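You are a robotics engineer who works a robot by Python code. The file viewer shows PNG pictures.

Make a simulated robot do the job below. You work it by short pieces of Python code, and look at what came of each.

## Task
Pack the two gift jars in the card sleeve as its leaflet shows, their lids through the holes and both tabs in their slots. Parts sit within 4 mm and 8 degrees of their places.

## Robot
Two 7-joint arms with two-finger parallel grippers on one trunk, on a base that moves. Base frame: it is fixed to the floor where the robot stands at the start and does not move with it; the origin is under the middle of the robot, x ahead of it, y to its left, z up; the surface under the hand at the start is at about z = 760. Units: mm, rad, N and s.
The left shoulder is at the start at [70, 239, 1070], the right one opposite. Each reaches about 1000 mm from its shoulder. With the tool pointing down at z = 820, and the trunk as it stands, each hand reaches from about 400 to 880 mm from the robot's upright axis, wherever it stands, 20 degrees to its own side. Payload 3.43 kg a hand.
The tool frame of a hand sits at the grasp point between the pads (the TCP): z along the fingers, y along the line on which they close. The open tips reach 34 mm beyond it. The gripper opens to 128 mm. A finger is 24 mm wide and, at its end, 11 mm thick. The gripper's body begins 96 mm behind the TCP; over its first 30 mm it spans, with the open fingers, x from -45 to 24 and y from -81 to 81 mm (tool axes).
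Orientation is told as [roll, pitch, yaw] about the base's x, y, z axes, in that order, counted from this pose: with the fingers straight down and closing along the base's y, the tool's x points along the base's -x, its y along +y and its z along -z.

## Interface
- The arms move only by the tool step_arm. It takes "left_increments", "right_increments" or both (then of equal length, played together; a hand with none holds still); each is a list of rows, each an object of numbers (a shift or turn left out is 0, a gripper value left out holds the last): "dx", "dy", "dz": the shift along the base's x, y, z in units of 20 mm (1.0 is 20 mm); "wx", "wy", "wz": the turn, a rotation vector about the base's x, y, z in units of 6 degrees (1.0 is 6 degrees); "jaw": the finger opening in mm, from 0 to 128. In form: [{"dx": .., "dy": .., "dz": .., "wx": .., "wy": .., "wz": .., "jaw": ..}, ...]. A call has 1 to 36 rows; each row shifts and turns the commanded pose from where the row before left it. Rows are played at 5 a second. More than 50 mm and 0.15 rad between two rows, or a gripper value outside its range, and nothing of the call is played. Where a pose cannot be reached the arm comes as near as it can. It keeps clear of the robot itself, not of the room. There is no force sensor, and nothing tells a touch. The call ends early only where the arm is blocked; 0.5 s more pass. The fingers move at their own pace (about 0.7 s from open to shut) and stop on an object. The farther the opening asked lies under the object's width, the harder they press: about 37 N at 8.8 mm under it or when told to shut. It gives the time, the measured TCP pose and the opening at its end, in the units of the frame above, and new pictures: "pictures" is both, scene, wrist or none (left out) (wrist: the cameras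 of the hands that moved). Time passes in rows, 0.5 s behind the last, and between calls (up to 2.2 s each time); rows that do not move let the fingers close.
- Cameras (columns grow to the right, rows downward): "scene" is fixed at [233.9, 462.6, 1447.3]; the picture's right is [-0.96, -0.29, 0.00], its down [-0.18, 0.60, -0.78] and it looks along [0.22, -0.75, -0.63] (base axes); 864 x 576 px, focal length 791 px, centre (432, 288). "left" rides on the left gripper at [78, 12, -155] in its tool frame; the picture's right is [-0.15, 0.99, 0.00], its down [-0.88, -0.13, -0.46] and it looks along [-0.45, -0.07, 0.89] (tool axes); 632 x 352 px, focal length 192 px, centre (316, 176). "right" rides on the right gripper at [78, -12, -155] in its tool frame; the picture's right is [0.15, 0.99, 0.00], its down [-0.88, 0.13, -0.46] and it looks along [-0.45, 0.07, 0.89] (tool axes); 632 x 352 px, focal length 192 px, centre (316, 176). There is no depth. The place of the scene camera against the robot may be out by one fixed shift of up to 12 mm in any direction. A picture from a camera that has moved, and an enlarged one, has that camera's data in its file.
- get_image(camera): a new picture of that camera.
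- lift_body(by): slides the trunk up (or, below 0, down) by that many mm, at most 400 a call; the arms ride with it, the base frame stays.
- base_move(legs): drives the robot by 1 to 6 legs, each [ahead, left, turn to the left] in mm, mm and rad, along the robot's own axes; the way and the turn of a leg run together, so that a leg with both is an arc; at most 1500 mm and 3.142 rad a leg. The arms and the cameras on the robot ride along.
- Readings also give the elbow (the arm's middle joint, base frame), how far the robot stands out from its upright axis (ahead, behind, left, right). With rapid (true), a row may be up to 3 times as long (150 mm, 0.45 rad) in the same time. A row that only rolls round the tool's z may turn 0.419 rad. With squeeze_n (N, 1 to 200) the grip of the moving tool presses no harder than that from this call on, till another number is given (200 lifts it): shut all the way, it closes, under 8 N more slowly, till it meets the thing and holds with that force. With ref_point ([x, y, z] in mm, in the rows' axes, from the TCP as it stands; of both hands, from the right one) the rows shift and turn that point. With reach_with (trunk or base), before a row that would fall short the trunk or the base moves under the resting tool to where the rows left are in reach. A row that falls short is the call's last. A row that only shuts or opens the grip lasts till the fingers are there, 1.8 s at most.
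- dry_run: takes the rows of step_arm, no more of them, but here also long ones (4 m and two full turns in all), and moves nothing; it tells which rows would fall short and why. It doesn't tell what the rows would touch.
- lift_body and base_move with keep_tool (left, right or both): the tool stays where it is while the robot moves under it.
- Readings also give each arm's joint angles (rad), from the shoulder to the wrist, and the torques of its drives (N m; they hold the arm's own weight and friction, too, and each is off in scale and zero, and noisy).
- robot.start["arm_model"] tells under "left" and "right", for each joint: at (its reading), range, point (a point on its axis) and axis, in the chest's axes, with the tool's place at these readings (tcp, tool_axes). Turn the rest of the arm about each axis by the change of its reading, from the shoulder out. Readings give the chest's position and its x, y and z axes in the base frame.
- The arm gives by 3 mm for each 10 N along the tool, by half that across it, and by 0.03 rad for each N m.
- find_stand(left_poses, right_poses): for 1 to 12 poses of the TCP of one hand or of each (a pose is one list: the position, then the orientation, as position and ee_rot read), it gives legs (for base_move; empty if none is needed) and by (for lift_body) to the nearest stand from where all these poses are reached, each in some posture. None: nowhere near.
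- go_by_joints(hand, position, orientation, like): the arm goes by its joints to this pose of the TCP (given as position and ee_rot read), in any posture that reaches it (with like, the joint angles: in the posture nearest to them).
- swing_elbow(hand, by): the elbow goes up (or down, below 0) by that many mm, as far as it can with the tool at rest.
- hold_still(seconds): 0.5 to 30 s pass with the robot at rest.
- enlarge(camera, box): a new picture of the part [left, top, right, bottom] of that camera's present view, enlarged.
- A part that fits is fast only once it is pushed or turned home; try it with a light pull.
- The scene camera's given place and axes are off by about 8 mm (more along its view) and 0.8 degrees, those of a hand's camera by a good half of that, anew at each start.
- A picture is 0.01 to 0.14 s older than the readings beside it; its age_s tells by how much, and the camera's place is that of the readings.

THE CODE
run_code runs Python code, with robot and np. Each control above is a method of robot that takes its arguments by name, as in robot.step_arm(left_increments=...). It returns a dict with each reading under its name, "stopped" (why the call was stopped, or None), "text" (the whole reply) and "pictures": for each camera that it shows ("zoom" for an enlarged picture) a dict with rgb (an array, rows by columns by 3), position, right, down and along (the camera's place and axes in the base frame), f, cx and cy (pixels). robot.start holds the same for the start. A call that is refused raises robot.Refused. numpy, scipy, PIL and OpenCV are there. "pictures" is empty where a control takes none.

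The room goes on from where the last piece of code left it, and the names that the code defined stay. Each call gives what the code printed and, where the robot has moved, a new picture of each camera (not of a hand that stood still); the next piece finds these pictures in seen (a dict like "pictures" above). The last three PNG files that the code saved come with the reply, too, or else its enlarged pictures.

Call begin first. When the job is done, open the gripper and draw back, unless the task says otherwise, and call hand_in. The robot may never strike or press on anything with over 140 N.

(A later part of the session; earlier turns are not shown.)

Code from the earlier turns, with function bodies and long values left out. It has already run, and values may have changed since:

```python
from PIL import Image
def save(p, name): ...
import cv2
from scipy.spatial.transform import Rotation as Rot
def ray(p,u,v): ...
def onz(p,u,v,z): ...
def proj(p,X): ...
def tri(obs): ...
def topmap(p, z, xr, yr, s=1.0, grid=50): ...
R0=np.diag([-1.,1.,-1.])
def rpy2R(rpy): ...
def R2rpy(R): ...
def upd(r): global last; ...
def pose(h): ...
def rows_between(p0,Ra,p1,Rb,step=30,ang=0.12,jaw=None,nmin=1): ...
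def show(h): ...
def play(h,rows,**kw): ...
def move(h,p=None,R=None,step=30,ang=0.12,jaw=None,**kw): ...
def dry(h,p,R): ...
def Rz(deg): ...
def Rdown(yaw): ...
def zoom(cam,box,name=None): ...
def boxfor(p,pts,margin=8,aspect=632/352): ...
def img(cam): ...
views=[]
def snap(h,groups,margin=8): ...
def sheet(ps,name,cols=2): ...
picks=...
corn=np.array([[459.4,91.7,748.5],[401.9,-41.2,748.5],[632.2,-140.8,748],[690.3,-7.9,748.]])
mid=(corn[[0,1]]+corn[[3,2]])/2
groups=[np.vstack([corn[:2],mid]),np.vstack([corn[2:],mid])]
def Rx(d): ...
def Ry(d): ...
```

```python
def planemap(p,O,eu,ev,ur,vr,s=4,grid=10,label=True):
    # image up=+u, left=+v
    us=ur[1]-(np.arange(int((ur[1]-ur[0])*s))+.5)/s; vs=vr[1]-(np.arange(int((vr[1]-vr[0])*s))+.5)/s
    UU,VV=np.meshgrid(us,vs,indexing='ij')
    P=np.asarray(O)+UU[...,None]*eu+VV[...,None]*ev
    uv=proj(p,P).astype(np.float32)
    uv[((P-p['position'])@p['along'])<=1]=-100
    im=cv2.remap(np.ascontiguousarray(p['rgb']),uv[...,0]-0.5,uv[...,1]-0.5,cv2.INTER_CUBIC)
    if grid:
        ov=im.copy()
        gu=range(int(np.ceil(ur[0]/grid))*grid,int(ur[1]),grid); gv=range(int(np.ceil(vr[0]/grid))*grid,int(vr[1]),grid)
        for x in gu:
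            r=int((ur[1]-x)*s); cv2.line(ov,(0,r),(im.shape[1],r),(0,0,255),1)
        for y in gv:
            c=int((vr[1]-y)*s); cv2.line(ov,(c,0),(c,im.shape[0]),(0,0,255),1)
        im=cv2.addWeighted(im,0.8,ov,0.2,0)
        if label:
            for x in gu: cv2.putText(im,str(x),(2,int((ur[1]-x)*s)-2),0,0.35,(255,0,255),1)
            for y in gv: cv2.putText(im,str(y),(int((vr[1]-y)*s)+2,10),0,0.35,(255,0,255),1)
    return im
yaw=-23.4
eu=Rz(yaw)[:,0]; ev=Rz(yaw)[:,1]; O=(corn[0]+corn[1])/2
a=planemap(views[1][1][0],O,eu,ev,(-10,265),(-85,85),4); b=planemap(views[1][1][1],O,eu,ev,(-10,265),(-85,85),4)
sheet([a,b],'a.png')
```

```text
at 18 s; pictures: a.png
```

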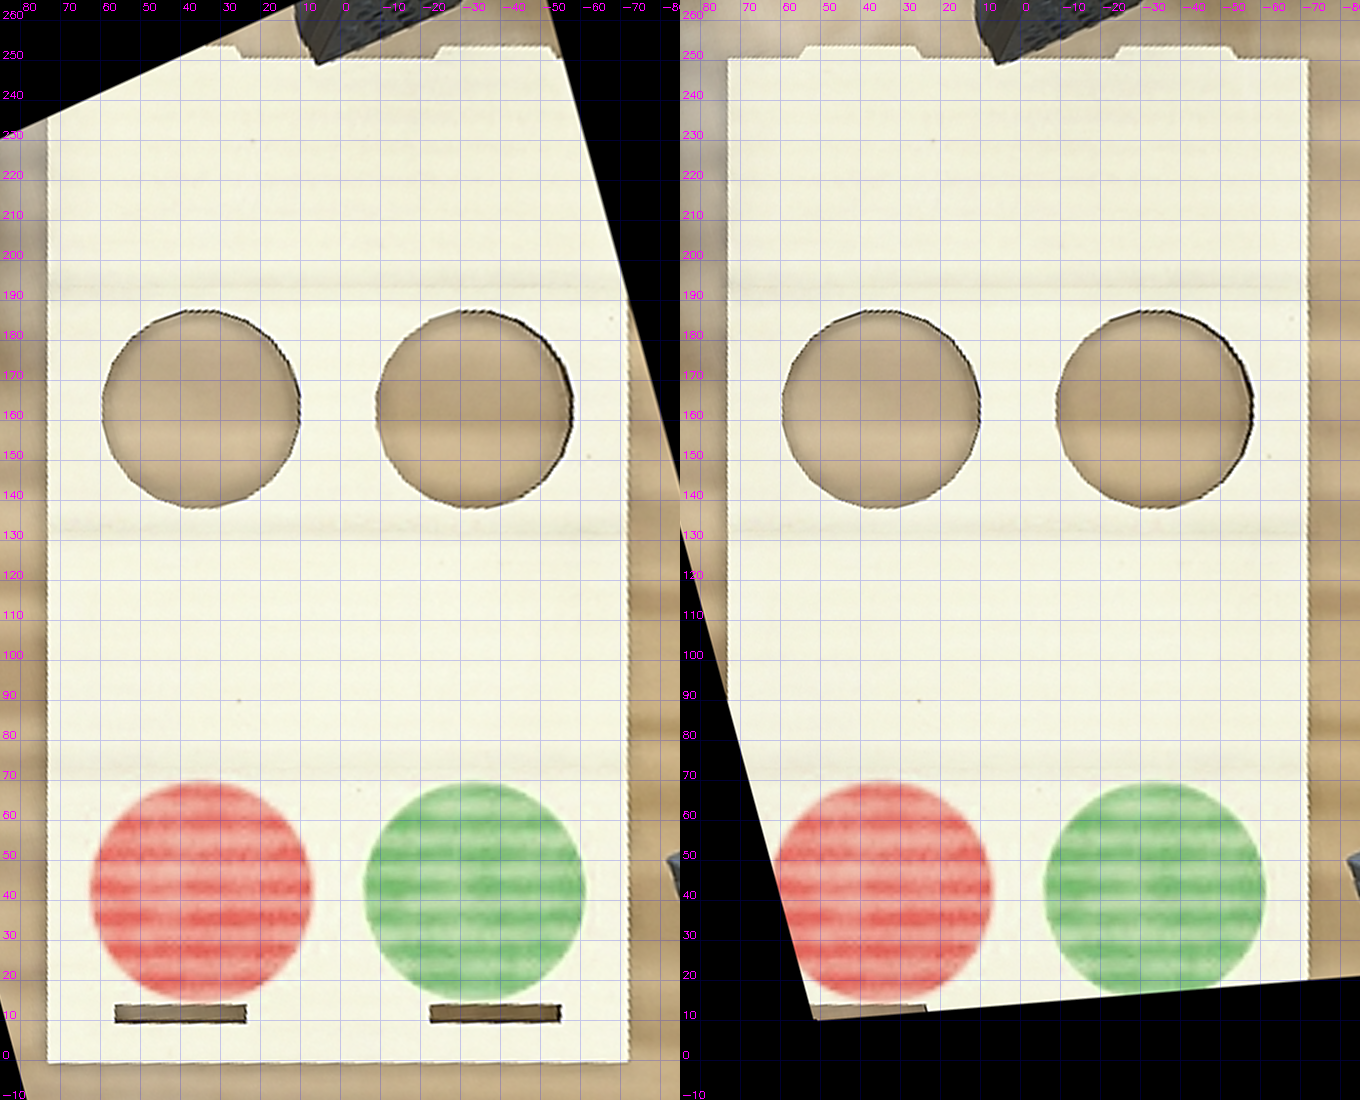

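```python
from scipy.optimize import least_squares
from scipy.ndimage import map_coordinates, gaussian_filter
CAL={'left':np.zeros(6),'right':np.zeros(6),'scene':np.zeros(6)}
def corr(p,c=None,cam=None):
    # correction in camera axes: shift (mm), rotvec (rad)
    if c is None: c=CAL[cam or p['hand']]
    M=np.stack([p['right'],p['down'],p['along']],1)
    U,_,Vt=np.linalg.svd(M); M=U@Vt
    M2=M@Rot.from_rotvec(c[3:6]).as_matrix()
    q=dict(p); q['position']=np.array(p['position'])+M@c[:3]; q['right'],q['down'],q['along']=M2.T
    return q
G0=dict(W=145,L=251,uh=162.7,vh=34.2,rh=24.7,s0=9.5,s1=14.1,sv0=23,sv1=56,us=42.5,vs=34,rs=28)
def card_edges(G):
    pts=[];nr=[];kind=[]   # normals point out of the bright card
    def add(p,n,k=0): pts.append(p);nr.append(n);kind.append(k)
    W,L=G['W'],G['L']
    for t in np.linspace(-.46,.46,16): add((0,t*W),(-1,0))
    for t in np.linspace(.02,.98,26): add((t*L,W/2),(0,1)); add((t*L,-W/2),(0,-1))
    for v in [-68,-64,-60,-18,-12,-6,0,6,12,18,60,64,68]: add((L,v),(1,0))
    for s in (1,-1):
        for a in np.linspace(0,2*np.pi,20,endpoint=False)+.1:
            add((G['uh']+G['rh']*np.cos(a),s*G['vh']+G['rh']*np.sin(a)),(-np.cos(a),-np.sin(a)),1)
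        for v in (28,34,40,46,52): add((G['s0'],s*v),(1,0),2)
        for v in (26,52,54): add((G['s1'],s*v),(-1,0),2)
        add((11.8,s*G['sv0']),(0,s),2); add((11.8,s*G['sv1']),(0,-s),2)
    return np.array(pts),np.array(nr,float),np.array(kind)
def card3(cp,uv):
    R=Rz(cp[3])@Rot.from_rotvec([cp[4],cp[5],0]).as_matrix() if len(cp)>4 else Rz(cp[3])
    uv=np.atleast_2d(uv); 
    if uv.shape[1]==2: uv=np.c_[uv,np.zeros(len(uv))]
    return cp[:3]+uv@R.T
def find_edges(p,X,Xn,rng):
    if 'B' not in p:
        f=p['rgb'].astype(float); p['B']=gaussian_filter(0.5*f[...,2]+0.5*f[...,1],0.7)
    B=p['B']; a=proj(p,X); b=proj(p,Xn)
    out=[]
    sc=np.linalg.norm(b-a,axis=1); n=(b-a)/sc[:,None]
    for i in range(len(a)):
        r=rng*sc[i]; t=np.arange(-r-4,r+4,.25); q=a[i]+t[:,None]*n[i]
        if q.min()<2 or q[:,0].max()>B.shape[1]-3 or q[:,1].max()>B.shape[0]-3: continue
        prof=map_coordinates(B,[q[:,1]-.5,q[:,0]-.5],order=1)
        g=np.gradient(prof,t); g[(t<-r)|(t>r)]=0
        j=np.argmin(g)
        if -g[j]<8 or j<14 or j>len(t)-14: continue
        hi=prof[j-12]
        if hi<185: continue
        # half-level crossing between the bright side and the near dark side
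        lo=prof[j:j+9].min(); m=(hi+lo)/2
        k=j-12+np.argmax(prof[j-12:j+9]<m)
        tt=t[k-1]+.25*(prof[k-1]-m)/(prof[k-1]-prof[k]+1e-9)
        out.append((i,*(a[i]+tt*n[i])))
    return np.array(out).reshape(-1,3)
gk=['W','L','uh','vh','rh','s0','s1','sv0','sv1']
def bundle(vs,cp,G,cams,rng=(2.5,1.5,1.0),fixG=False,noise=True):
    pv=np.zeros((len(vs),6))
    for rg in rng:
        pts,nr,kind=card_edges(G); obs=[]
        for vi,v in enumerate(vs):
            for z in v[1]:
                q=corr(z,CAL[z['hand']]+pv[vi]); e=find_edges(q,card3(cp,pts),card3(cp,pts+nr),rg); z['B']=q['B']
                if len(e): obs.append((vi,z,e))
        def unpack(x):
            c=x[:6]; g=dict(G); 
            if not fixG: g.update(zip(gk,x[6:15]))
            cal=dict(CAL)
            for k,cn in enumerate(cams): cal[cn]=x[15+6*k:21+6*k]
            return c,g,cal,x[15+6*len(cams):].reshape(-1,6)
        def res(x):
            c,g,cal,pv=unpack(x); pts,nr,_=card_edges(g); tg=np.c_[-nr[:,1],nr[:,0]]
            X=card3(c,pts);XT=card3(c,pts+tg); out=[]
            for vi,z,e in obs:
                q=corr(z,cal[z['hand']]+pv[vi]); i=e[:,0].astype(int)
                a=proj(q,X[i]); t=proj(q,XT[i])-a; t/=np.linalg.norm(t,axis=1)[:,None]
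                d=e[:,1:]-a; out.append((d[:,0]*t[:,1]-d[:,1]*t[:,0])/0.6)
            out.append((pv/np.array([.4,.4,.4,.0015,.0015,.0015])).ravel())
            for cn in cams: out.append(cal[cn]/np.array([4,4,4,.008,.008,.008]))
            out.append(c[4:6]/0.003); out.append((x[6:15]-np.array([G[k] for k in gk]))/5)
            return np.concatenate(out)
        x0=np.r_[cp,[G[k] for k in gk],np.concatenate([CAL[c] for c in cams]) if cams else [],pv.ravel()]
        s=least_squares(res,x0,loss='soft_l1',f_scale=2,x_scale='jac',max_nfev=25)
        cp,G,cal,pv=unpack(s.x); CAL.update(cal)
        print('n',sum(len(o[2]) for o in obs),'rms',np.sqrt(np.mean(s.fun**2)),'med',np.median(abs(s.fun)))
    cov=np.linalg.pinv(s.jac.T@s.jac); sd=np.sqrt(np.diag(cov))
    print('cp',cp,cp[4:]*1000,'sd',sd[:4]); print({k:round(float(v),2) for k,v in G.items()})
    for k,cn in enumerate(cams): print(cn,CAL[cn][:3],np.degrees(CAL[cn][3:]),'sd',sd[15+6*k:18+6*k],np.degrees(sd[18+6*k:21+6*k]))
    print(np.c_[pv[:,:3],np.degrees(pv[:,3:])])
    return cp,G
import time;t=time.time()
cp,G=bundle(views,np.r_[O,-23.4,0,0],G0,['left'],rng=(3.5,2,1.0))
print(time.time()-t)
```

```text
n 1044 rms 0.758234667823749 med 0.18244000034570174
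n 1253 rms 0.24840266030707595 med 0.14080595788260508
n 1261 rms 0.23904158931232516 med 0.13844214479452788
cp [435.15  23.93 762.69 -23.54   0.     0.  ] [0.1  0.68] sd [0.69 0.48 0.78 0.14]
{'W': 140.32, 'L': 242.76, 'uh': 157.89, 'vh': 33.07, 'rh': 24.11, 's0': 9.48, 's1': 14.09, 'sv0': 22.13, 'sv1': 53.99, 'us': 42.5, 'vs': 34.0, 'rs': 28.0}
left [ 0.35  3.06 -2.45] [-0.15 -0.13  0.1 ] sd [0.42 0.54 1.39] [0.08 0.09 0.13]
[[-0.22 -0.46  0.52  0.03 -0.01 -0.07]
 [ 0.16  0.01  0.3  -0.02  0.07  0.02]
 [-0.01  0.2  -0.25 -0.04 -0.1   0.05]
 [ 0.22  0.05 -0.2   0.01  0.07 -0.06]
 [ 0.22 -0.04 -0.35  0.01  0.02 -0.03]
 [-0.39  0.68 -0.22 -0.04 -0.01  0.01]
 [-0.01 -0.32  0.23  0.04 -0.05  0.08]]
9.676906824111938
at 18 s; pictures: none, as the robot has not moved
```

```python
move('left',[550,-20,980],Rdown(-40))
dry('left',[430,400,1000],Rdown(-10))
move('left',[430,400,1000],Rdown(-10))
corn=card3(cp,[(0,70),(0,-70),(245,-70),(245,70)])
mid=(corn[[0,1]]+corn[[3,2]])/2
groups=[np.vstack([corn[:2],mid]),np.vstack([corn[2:],mid])]
dry('right',[550,-30,950],Rdown(-23))
```

```text
left [551.3 -19.3 980.8] [ -0.1  -0.3 -39.9] open 128.0 q [ 1.9   0.25 -1.6   1.69  1.88 -1.58  0.74] elb [471.1, 314.2, 1204.8] t 19.1
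every row is in reach
left [ 429.1  402.7 1003.4] [-0.1 -0.1 -9.9] open 128.0 q [ 2.05  1.28 -1.61  2.16  1.92 -1.83  0.75] elb [205.9, 644.0, 1139.0] t 23.4
every row is in reach
at 23 s; pictures: scene, left
```

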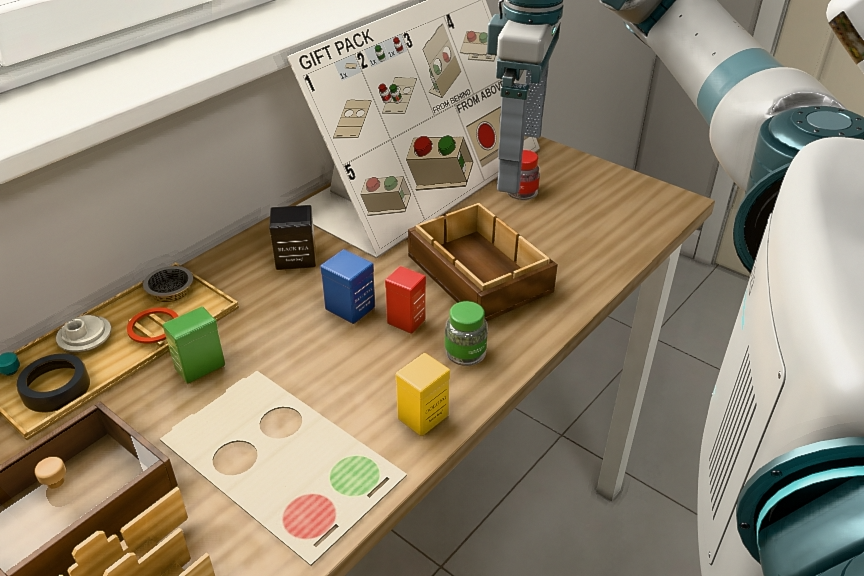

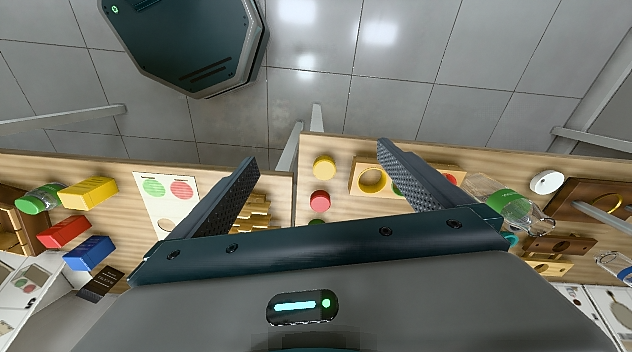

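```python
ps=img('scene'); ps['hand']='scene'
zs=zoom('scene',[150,360,420,570]); zs['hand']='scene'
S0=ps; SZ0=zs
zg=zoom('scene',[380,280,530,440]); zg['hand']='scene'
zr=zoom('scene',[470,130,590,210]); zr['hand']='scene'
rviews=[]
for pos,R in [([540,-30,940],Rdown(-23)),([530,-80,900],Rz(-23)@Rx(35)@R0),([550,-10,880],Rdown(45)),([520,-5,890],Rz(-23)@Ry(-25)@R0),([560,-30,880],Rz(-23)@Ry(20)@R0),([550,-30,880],Rdown(-90))]:
    d=dry('right',pos,R)
    if 'every row' not in d['text']: continue
    move('right',pos,R)
    rviews.append(snap('right',groups))
sheet([z for v in rviews for z in v[1]],'a.png',cols=3)
sheet([zg,zr],'b.png')
```

```text
every row is in reach
right [540.1 -30.7 942.6] [  0.1   0.  -23. ] open 128.0 q [ 1.7   0.36 -1.43  1.83 -1.41  1.72 -1.25] elb [479.1, -361.2, 1124.4] t 27.3
every row is in reach
right [530.8 -80.4 899.9] [ 34.6  -0.2 -23.2] open 128.0 q [ 1.42  0.8  -1.28  2.22 -1.71  1.19 -1.31] elb [388.5, -524.9, 1028.5] t 29.1
every row is in reach
right [547.8 -11.5 877.5] [ 0.3  0.4 45. ] open 128.0 q [ 1.6   0.32 -1.49  1.81 -1.52  1.65 -2.44] elb [485.7, -345.7, 1091.2] t 31.9
every row is in reach
right [520.6  -4.3 890.8] [ -0.3 -25.4 -23.3] open 128.0 q [ 1.76  0.2  -1.68  2.09 -1.78  1.71 -0.87] elb [488.6, -294.2, 1153.3] t 34.6
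every row is in reach
right [558.3 -28.8 879.8] [  0.2  20.3 -22.6] open 128.0 q [ 1.56  0.37 -1.47  1.58 -1.23  1.64 -1.51] elb [480.2, -366.5, 1070.9] t 36.6
every row is in reach
right [551.  -30.5 879.7] [  0.1  -0.3 -90.1] open 128.0 q [ 1.73  0.37 -1.66  1.84 -1.44  1.51 -0.11] elb [475.7, -365.8, 1134.3] t 39.2
at 39 s; pictures: scene, right, a.png, b.png
```

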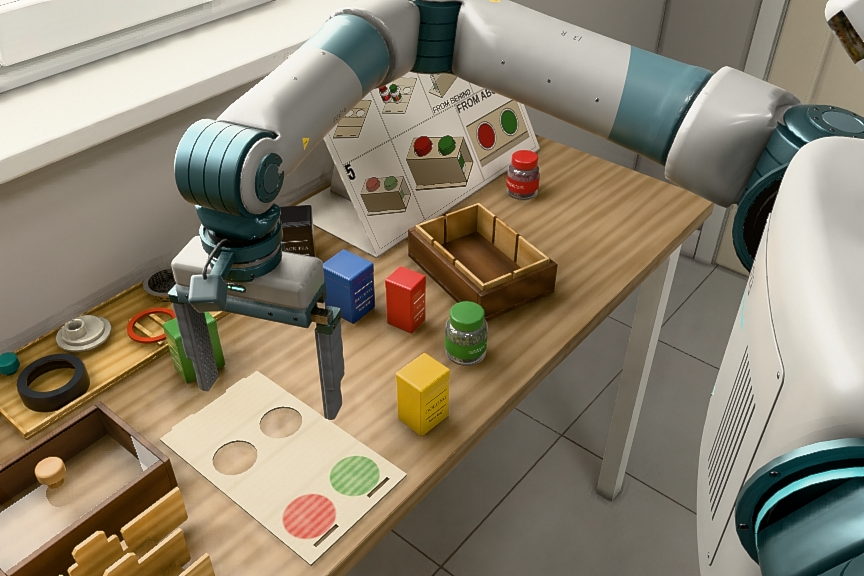

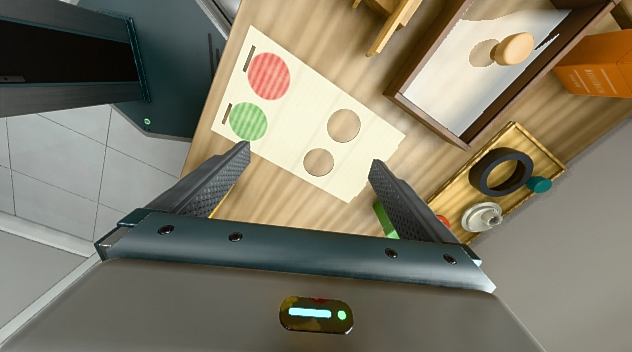

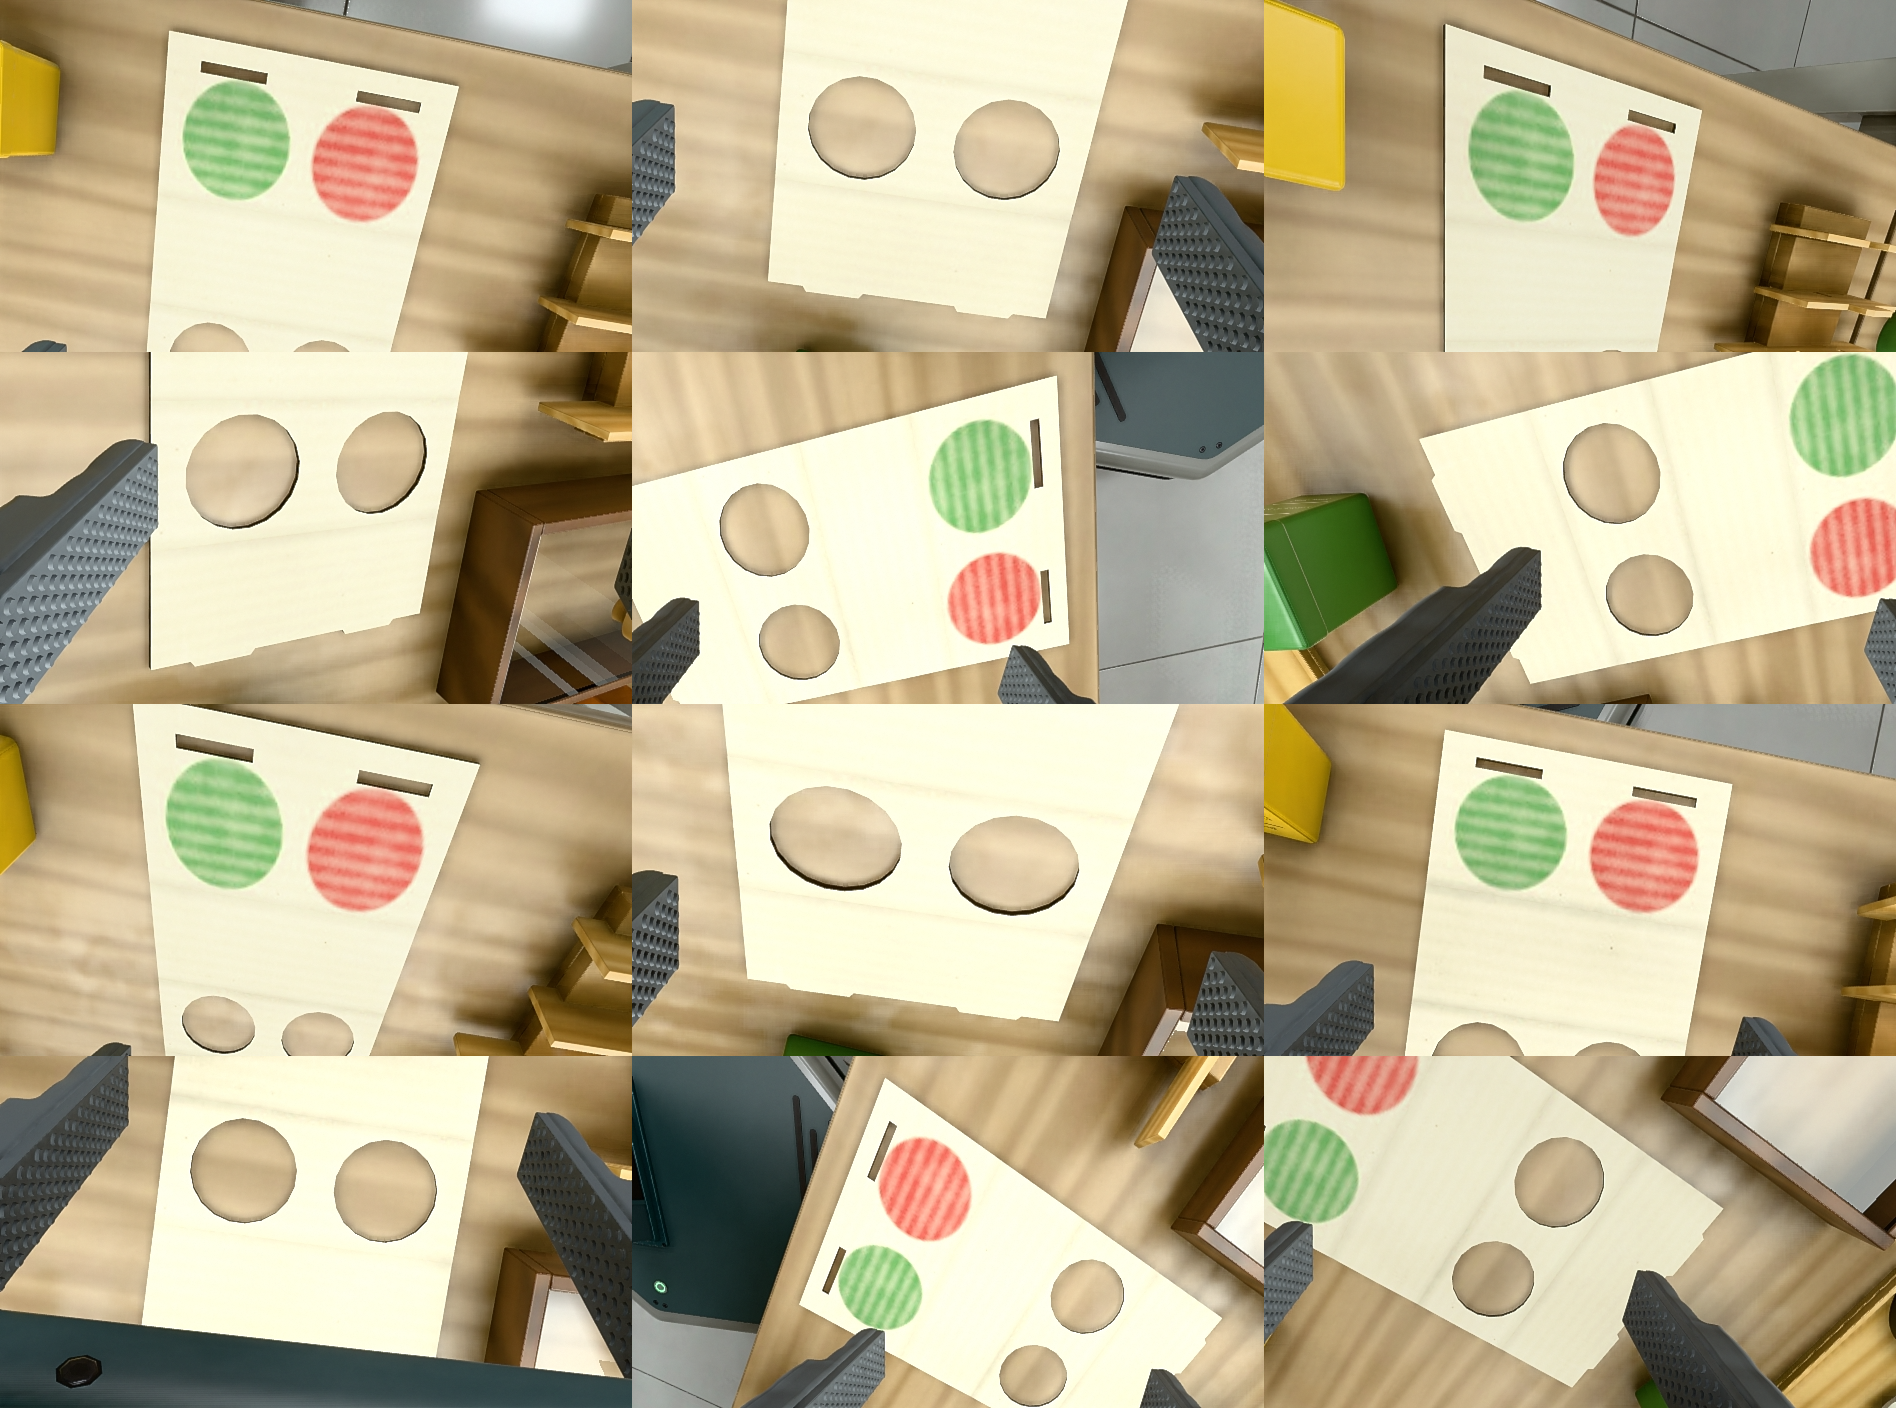

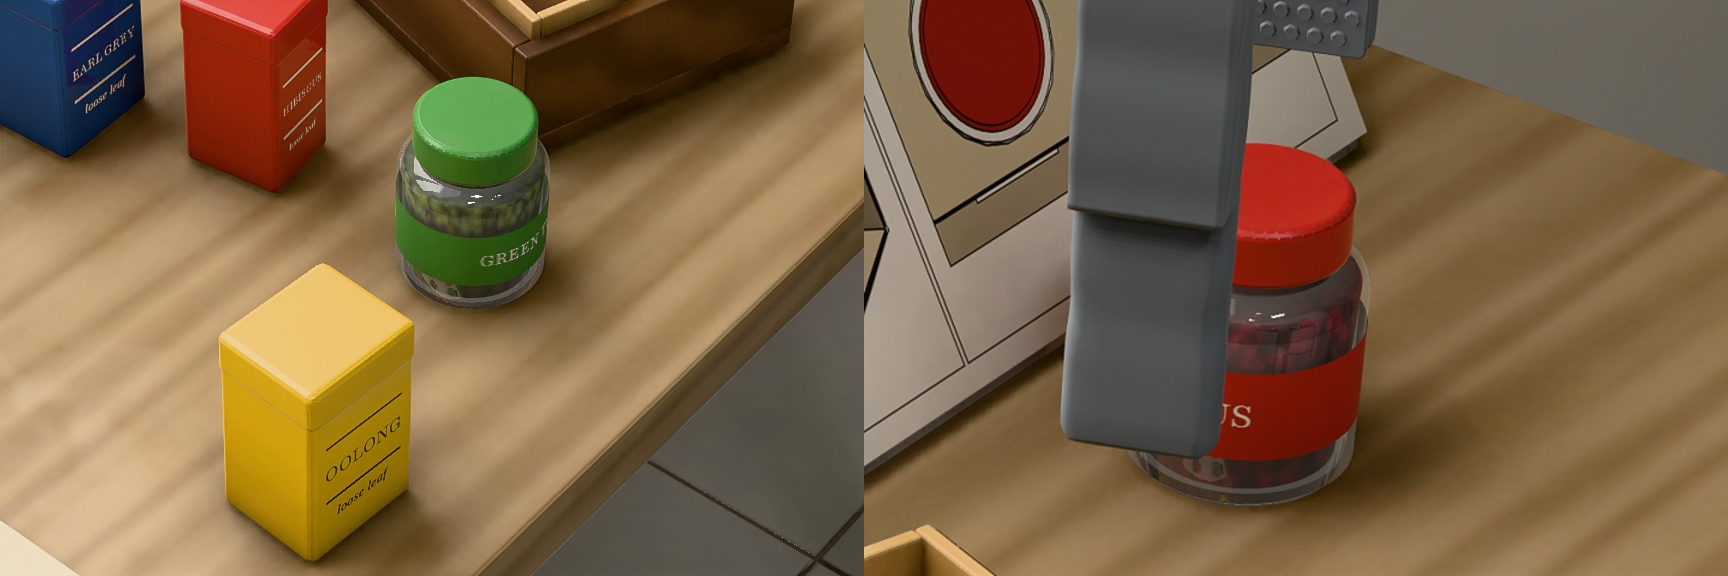

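```python
cpR,_=bundle(rviews,cp,G,['right'],rng=(8,4,2,1.0))
cp,G=bundle(views+rviews,cp,G,['left','right'],rng=(2,1.0))
def overlay(z,curves,col=(255,0,255),cal=True):
    q=corr(z) if cal else z; im=z['rgb'].copy()
    for c in curves:
        uv=proj(q,np.atleast_2d(c))-.5
        if len(uv)==1: cv2.drawMarker(im,tuple(int(round(x)) for x in uv[0]),col,cv2.MARKER_CROSS,10,1)
        else: cv2.polylines(im,[np.round(uv*16).astype(np.int32)],False,col,1,cv2.LINE_AA,4)
    return im
pts,nr,kind=card_edges(G)
Image.fromarray(overlay(SZ0,[[x] for x in card3(cp,pts)])).save('a.png')
```

```text
n 975 rms 2.9119499391705106 med 0.2858978721967481
n 1016 rms 0.8398754830917972 med 0.15638323533759887
n 1022 rms 0.5917371447467645 med 0.1567510717226221
n 1022 rms 0.2687913572987679 med 0.15601241630345494
cp [434.19  24.19 764.49 -23.68  -0.     0.  ] [-0.99  1.64] sd [0.75 0.57 0.78 0.14]
{'W': 139.97, 'L': 242.14, 'uh': 157.46, 'vh': 32.98, 'rh': 24.02, 's0': 9.48, 's1': 14.03, 'sv0': 22.13, 'sv1': 53.8, 'us': 42.5, 'vs': 34.0, 'rs': 28.0}
right [ 3.37  1.3  -1.82] [0.34 0.33 0.16] sd [0.48 0.6  1.63] [0.08 0.1  0.13]
[[ 0.02 -0.86  0.01  0.09  0.03 -0.05]
 [-0.25  0.24 -0.1  -0.07 -0.05  0.02]
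 [ 0.83  0.14  0.45 -0.04  0.04  0.04]
 [-0.27  0.3   0.35  0.01  0.01 -0.04]
 [-0.48  0.28 -0.49 -0.03 -0.07 -0.03]
 [ 0.37 -0.35 -0.24  0.05  0.04  0.07]]
n 2269 rms 0.2858372835978782 med 0.16321260956365186
n 2284 rms 0.26432308891496487 med 0.14977262389883325
cp [434.7   24.13 763.58 -23.62  -0.     0.  ] [-0.51  1.31] sd [0.52 0.37 0.57 0.1 ]
{'W': 140.23, 'L': 242.61, 'uh': 157.78, 'vh': 33.04, 'rh': 24.08, 's0': 9.49, 's1': 14.07, 'sv0': 22.14, 'sv1': 53.93, 'us': 42.5, 'vs': 34.0, 'rs': 28.0}
left [ 0.3   3.12 -3.06] [-0.12 -0.19  0.15] sd [0.36 0.45 1.1 ] [0.07 0.07 0.09]
right [ 3.24  1.42 -1.4 ] [0.32 0.37 0.13] sd [0.39 0.45 1.1 ] [0.07 0.08 0.1 ]
[[-0.19 -0.5   0.45  0.03 -0.01 -0.06]
 [ 0.    0.15  0.4  -0.07  0.05  0.01]
 [ 0.28  0.2  -0.31 -0.04 -0.04  0.09]
 [ 0.05  0.03 -0.08  0.04  0.06 -0.1 ]
 [ 0.24 -0.3  -0.31  0.05  0.03 -0.01]
 [-0.26  0.99 -0.31 -0.04 -0.02 -0.  ]
 [-0.12 -0.27  0.18  0.02 -0.07  0.08]
 [ 0.06 -0.74  0.02  0.07  0.03 -0.05]
 [-0.54  0.4  -0.06 -0.06 -0.06  0.01]
 [ 0.4   0.09  0.45 -0.03 -0.    0.02]
 [-0.15  0.06  0.47  0.01  0.03 -0.02]
 [-0.45  0.6  -0.55 -0.06 -0.07 -0.04]
 [ 0.88 -0.51 -0.33  0.09  0.08  0.09]]
at 39 s; pictures: a.png
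```

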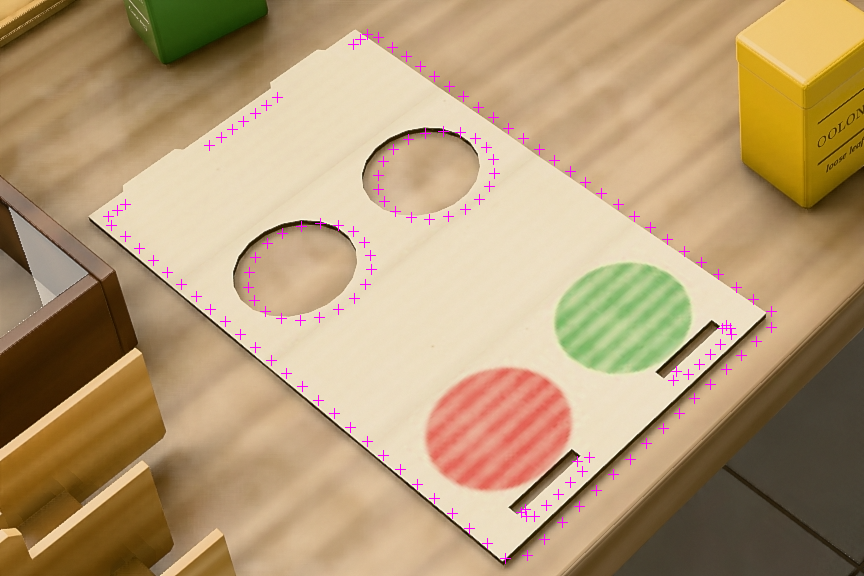

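```python
cp[4:]=0; cp[2]=763.3
cs=card3(cp,[(0,70.1),(0,-70.1),(242.6,-70.1),(242.6,70.1)])
pk=np.array([[504,561],[767,314],[356,30],[89,218]])+.5
s=least_squares(lambda c:np.r_[(proj(corr(SZ0,c),cs)-pk).ravel(),c/np.array([8,8,10,.012,.012,.012])],np.zeros(6))
CAL['scene']=s.x; print(s.x[:3],np.degrees(s.x[3:]),s.fun)
for rg in (1.5,1):
    e=find_edges(corr(SZ0),card3(cp,pts),card3(cp,pts+nr),rg); i=e[:,0].astype(int); tg=np.c_[-nr[:,1],nr[:,0]]
    def f(c):
        q=corr(SZ0,c); a=proj(q,card3(cp,pts)[i]); t=proj(q,card3(cp,pts+tg)[i])-a; t/=np.linalg.norm(t,axis=1)[:,None]; d=e[:,1:]-a
        return np.r_[(d[:,0]*t[:,1]-d[:,1]*t[:,0])/.6,c/np.array([8,8,10,.012,.012,.012])]
    s=least_squares(f,CAL['scene'],loss='soft_l1'); CAL['scene']=s.x; print(len(e),s.x[:3],np.degrees(s.x[3:]),np.median(abs(s.fun)))
SE=(e,pts.copy(),nr.copy(),cp.copy())
move('right',[520,-60,940],Rdown(-60))
jg=np.array([403,-250,800.])
def cube(c,r): return np.array([[c[0]+a*r,c[1]+b*r,c[2]+d*r] for a in(-1,1) for b in(-1,1) for d in (-1,1)])
gv=[]
for pos,R in [([400,-170,920],Rdown(-23)),([420,-290,920],Rdown(-23))]:
    move('right',pos,R); gv.append(snap('right',[cube(jg,38)],2))
sheet([v[1][0] for v in gv],'a.png')
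```

```text
[-2.92  2.91 -2.95] [0.1  0.6  0.19] [-0.24  0.7  -0.02 -0.66 -0.07  0.33  0.35 -0.41 -0.37  0.36 -0.3   0.14  0.87  0.28]
141 [-3.04  3.75 -1.72] [0.11 0.62 0.13] 0.21325975371327952
141 [-2.88  3.74 -1.69] [0.11 0.61 0.13] 0.2202773351522792
right [522.  -60.1 941.6] [  0.2   0.1 -59.5] open 128.0 q [ 1.8   0.45 -1.56  1.94 -1.35  1.59 -0.6 ] elb [459.0, -396.6, 1162.0] t 40.8
right [ 395.6 -167.7  919.7] [ -0.2  -0.1 -23. ] open 128.0 q [ 1.75  0.74 -1.49  2.42 -1.33  1.61 -1.05] elb [401.4, -503.6, 1138.7] t 42.9
right [ 419.9 -293.5  919.6] [  0.    0.2 -23.2] open 128.0 q [ 1.75  1.09 -1.5   2.36 -1.35  1.67 -1.46] elb [293.1, -603.9, 1117.4] t 44.5
at 44 s; pictures: scene, right, a.png
```

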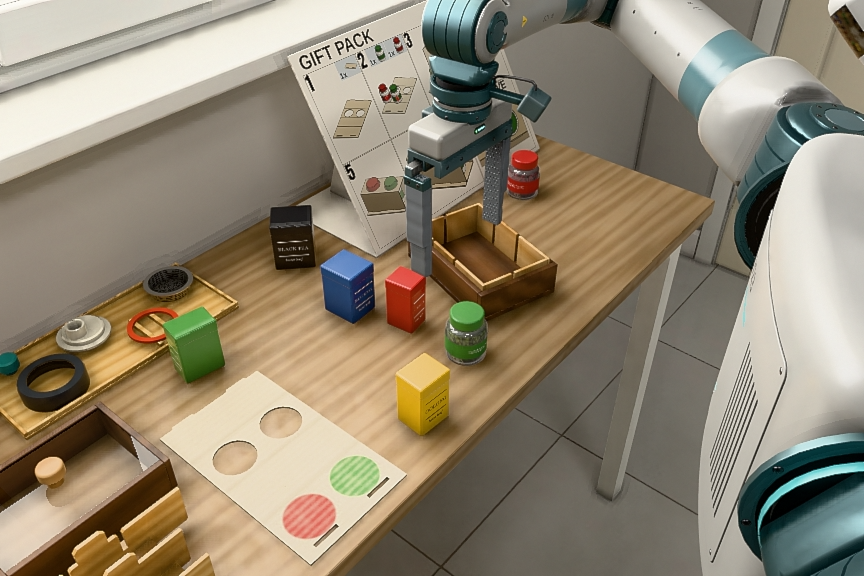

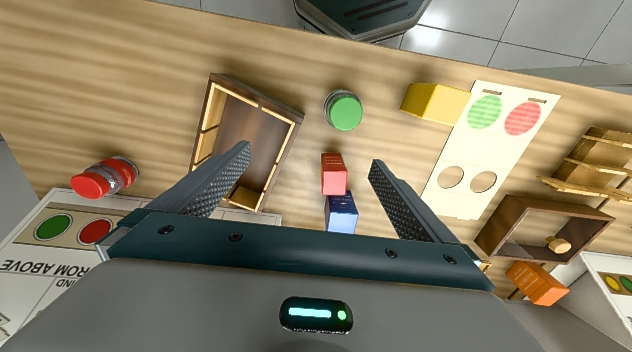

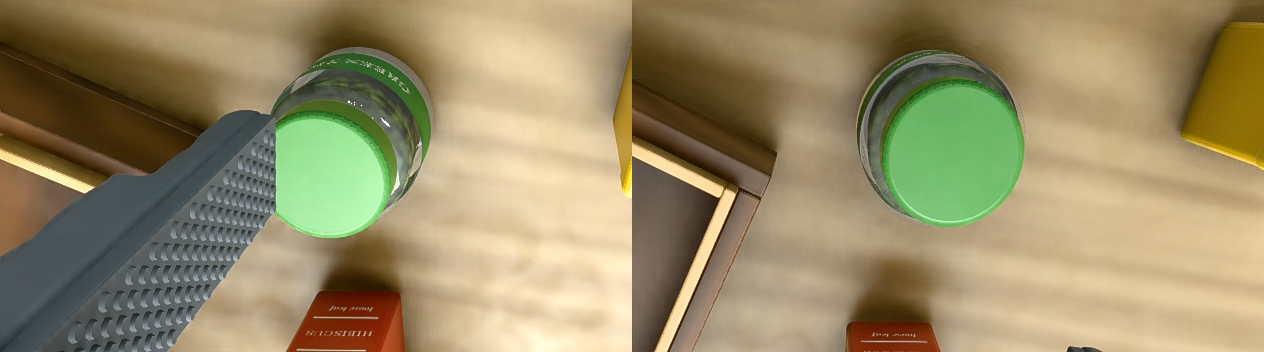

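```python
X,e=tri([(corr(gv[0][1][0]),329,179),(corr(gv[1][1][0]),323,154),(corr(zg),476,114)]); print(X,e)
def circ(c,r,n=48): a=np.linspace(0,2*np.pi,n); return np.c_[c[0]+r*np.cos(a),c[1]+r*np.sin(a),np.full(n,c[2])]
def jarcurves(xy,zb,H,rl=21,rb=26,hl=15):
    return [circ([*xy,zb+H],rl-1.5),circ([*xy,zb+H-hl],rl),circ([*xy,zb+2],rb)]
JG=X.copy()
sheet([overlay(z,jarcurves(X[:2],760,X[2]-760)) for z in (gv[0][1][0],gv[1][1][0],zg)],'a.png')
eu=Rz(cp[3])[:,0]; ev=Rz(cp[3])[:,1]; ez=np.array([0,0,1.]); O=cp[:3].copy()
def C(u,v,w): return O+u*eu+v*ev+w*ez
def toC(X): X=np.asarray(X)-O; return np.stack([X@eu,X@ev,X@ez],-1)
S=corr(S0)
def hgt(p,ub,vb,ut,vt):
    b=onz(p,ub,vb,760); o,d=ray(p,ut,vt); t=((b-o)[:2]@d[:2])/(d[:2]@d[:2]); return toC(b),(o+t*d)[2]-760
print('yellow',hgt(corr(zg),313,561,308,398),toC(onz(corr(zg),225,500,760)),toC(onz(corr(zg),409,490,760)))
print('green tin',hgt(S,187,383,177,343),toC(onz(S,225,366,760)))
print('red tin',hgt(S,412,334,411,287))
print('box',hgt(S,177,489,171,459))
Image.fromarray(planemap(corr(gv[0][0]),C(0,0,-3),eu,ev,(-80,420),(-450,350),1.5,50)).save('b.png')
Image.fromarray(planemap(corr(rviews[0][0]),C(0,0,-3),eu,ev,(-80,420),(-450,350),1.5,50)).save('c.png')
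```

```text
[ 394.8  -241.46  828.83] [2.3278158308396812, 1.0910868392073574, 1.4618882870760501]
yellow (array([  23.89, -122.92,   -3.3 ]), np.float64(72.73608309573797)) [  61.74 -124.13   -3.3 ] [  19.42 -165.18   -3.3 ]
green tin (array([293.76,  -4.17,  -3.3 ]), np.float64(64.99872234982718)) [282.01 -52.11  -3.3 ]
red tin (array([ 144.21, -244.83,   -3.3 ]), np.float64(77.71754341682356))
box (array([174.1 ,  97.64,  -3.3 ]), np.float64(47.072762240255884))
at 44 s; pictures: a.png, b.png, c.png
```

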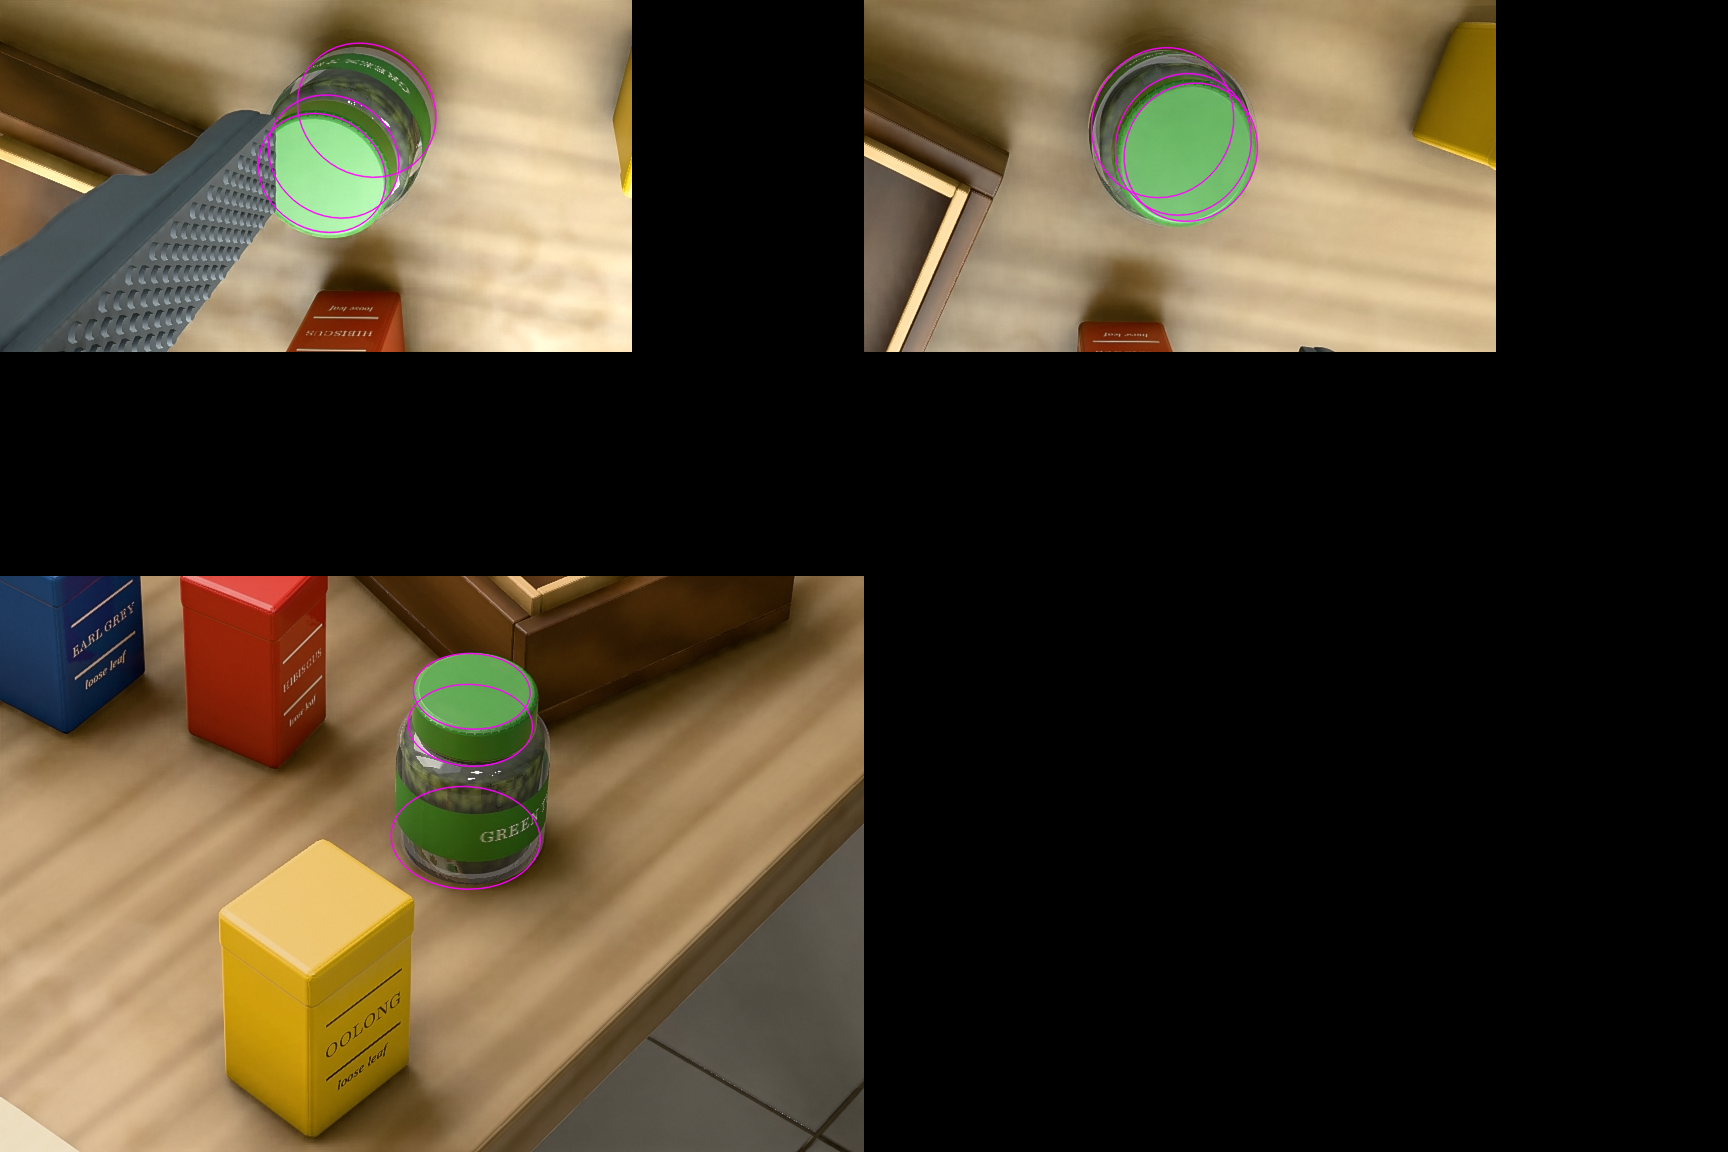

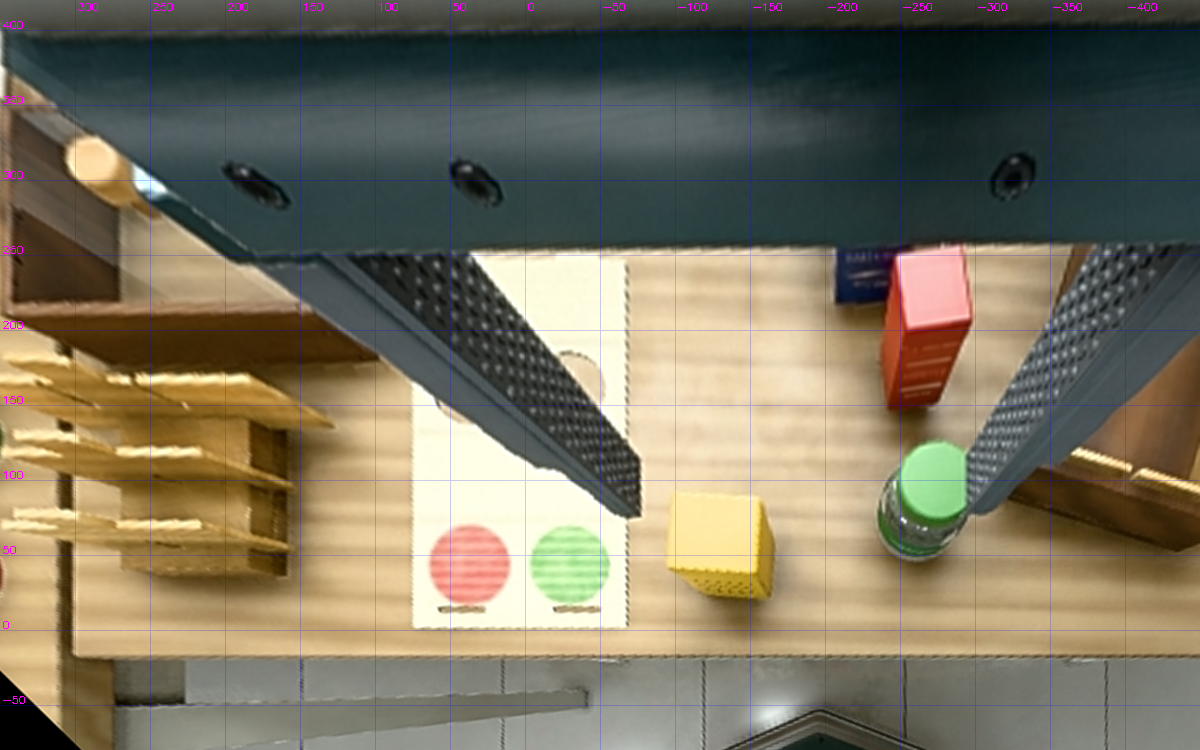

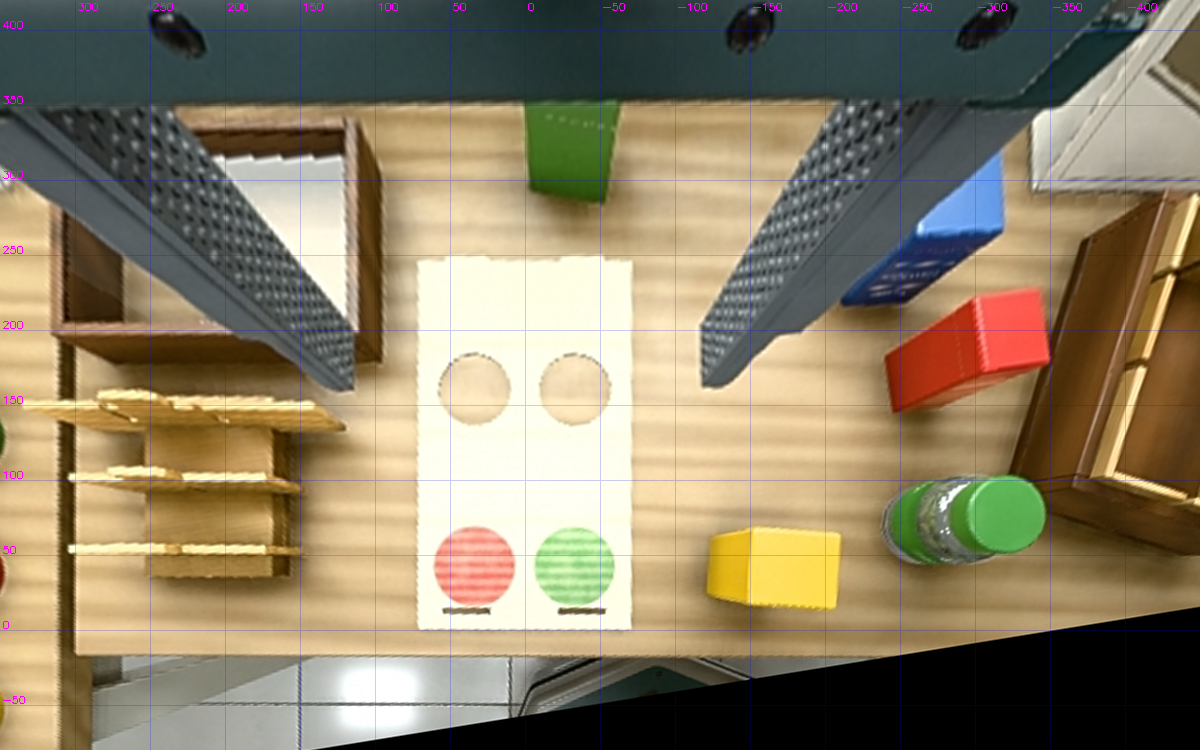

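```python
res=[];prof=[]
for v in views+rviews:
    for z in v[1]:
        im=planemap(corr(z),O,eu,ev,(0,250),(-72,72),4,0).astype(float)
        if z is v[1][0]:
            r,g,b=im[...,0],im[...,1],im[...,2]
            out=[]
            for m in ((r-g>18)&(r>150),(g-r>12)&(g>130)):
                m=m.copy(); m[:(250-75)*4]=0; m[(250-14)*4+2:]=0
                m=cv2.morphologyEx(m.astype(np.uint8),cv2.MORPH_OPEN,np.ones((5,5)))
                cs_,_=cv2.findContours(m,cv2.RETR_EXTERNAL,cv2.CHAIN_APPROX_NONE); c=max(cs_,key=cv2.contourArea); M=cv2.moments(c)
                out+=[250-(M['m01']/M['m00']+.5)/4,72-(M['m10']/M['m00']+.5)/4,np.sqrt(M['m00']/np.pi)/4]
            res.append(out)
print(np.array(res)); print(np.median(res,0))
import matplotlib; matplotlib.use('Agg'); import matplotlib.pyplot as plt
```

```text
[[ 41.67  33.32  27.41  41.63 -32.8   27.2 ]
 [ 40.65  33.5   27.4   40.69 -32.55  27.13]
 [ 41.27  32.48  27.34  41.41 -33.43  27.11]
 [ 41.51  32.63  27.3   41.49 -33.39  27.13]
 [ 41.78  32.47  27.36  41.8  -33.47  27.1 ]
 [ 40.49  33.38  27.18  40.5  -32.36  27.03]
 [ 41.54  32.82  27.4   41.74 -33.25  27.12]
 [ 42.38  33.13  27.51  42.32 -32.95  27.03]
 [ 40.47  34.04  27.49  40.5  -31.99  26.98]
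 [ 41.43  32.66  27.21  41.44 -33.49  26.88]
 [ 41.11  33.1   27.47  41.05 -32.99  27.03]
 [ 40.43  33.63  27.43  40.3  -32.24  26.91]
 [ 40.54  31.22  27.13  40.6  -34.88  26.82]]
[ 41.27  33.1   27.4   41.41 -32.99  27.03]
Traceback (most recent call last):
  File "code16", line 15, in <module>
    import matplotlib; matplotlib.use('Agg'); import matplotlib.pyplot as plt
    ^^^^^^^^^^^^^^^^^
ModuleNotFoundError: No module named 'matplotlib'
at 44 s; pictures: none, as the robot has not moved
```

```python
CY=cp[3]
def settle(t=0.6): upd(robot.hold_still(seconds=t))
def goto(h,p=None,R=None,tol=0.7,**kw):
    p0,Ra=pose(h)
    if p is None:p=p0
    if R is None:R=Ra
    r=play(h,rows_between(p0,Ra,p,R,kw.pop('step',30),kw.pop('ang',.12),kw.pop('jaw',None))+[{'dx':0}]*2,**kw)
    p1,R1=pose(h); print('  err',np.asarray(p)-p1,np.degrees(Rot.from_matrix(R@R1.T).as_rotvec())); show(h); return r
goto('right',[395,-241,900],Rdown(CY-90))
gv.append(snap('right',[cube(JG-[0,0,30],38)],2))
a=planemap(corr(rviews[2][1][1]),O,eu,ev,(50,250),(-75,75),4,10).astype(float)
b=planemap(corr(views[1][1][1]),O,eu,ev,(50,250),(-75,75),4,10).astype(float)
def st(p):
    im=planemap(corr(p),O,eu,ev,(50,250),(-75,75),4,0).astype(float)[...,2]; m=np.median(im[im>170]); im=np.clip((im-m)*6+128,0,255).astype(np.uint8); im=np.dstack([im]*3)
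    for u in range(50,250,10): cv2.line(im,(0,(250-u)*4),(25,(250-u)*4),(255,0,0),1); cv2.putText(im,str(u),(28,(250-u)*4+4),0,.35,(255,0,0),1)
    return im
sheet([st(rviews[2][1][1]),st(views[1][1][1]),st(SZ0)],'b.png',3)
Image.fromarray(overlay(gv[2][1][0],jarcurves(JG[:2],760,69))).save('a.png')
```

```text
err [-1.5 -1.4  0.2] [0.19 0.29 0.17]
right [ 396.5 -239.6  899.8] [   0.3   -0.1 -113.8] open 128.0 q [ 1.79  0.96 -1.58  2.46 -1.37  1.58  0.34] elb [335.8, -573.4, 1127.5] t 47.7
at 48 s; pictures: scene, right, b.png, a.png
```

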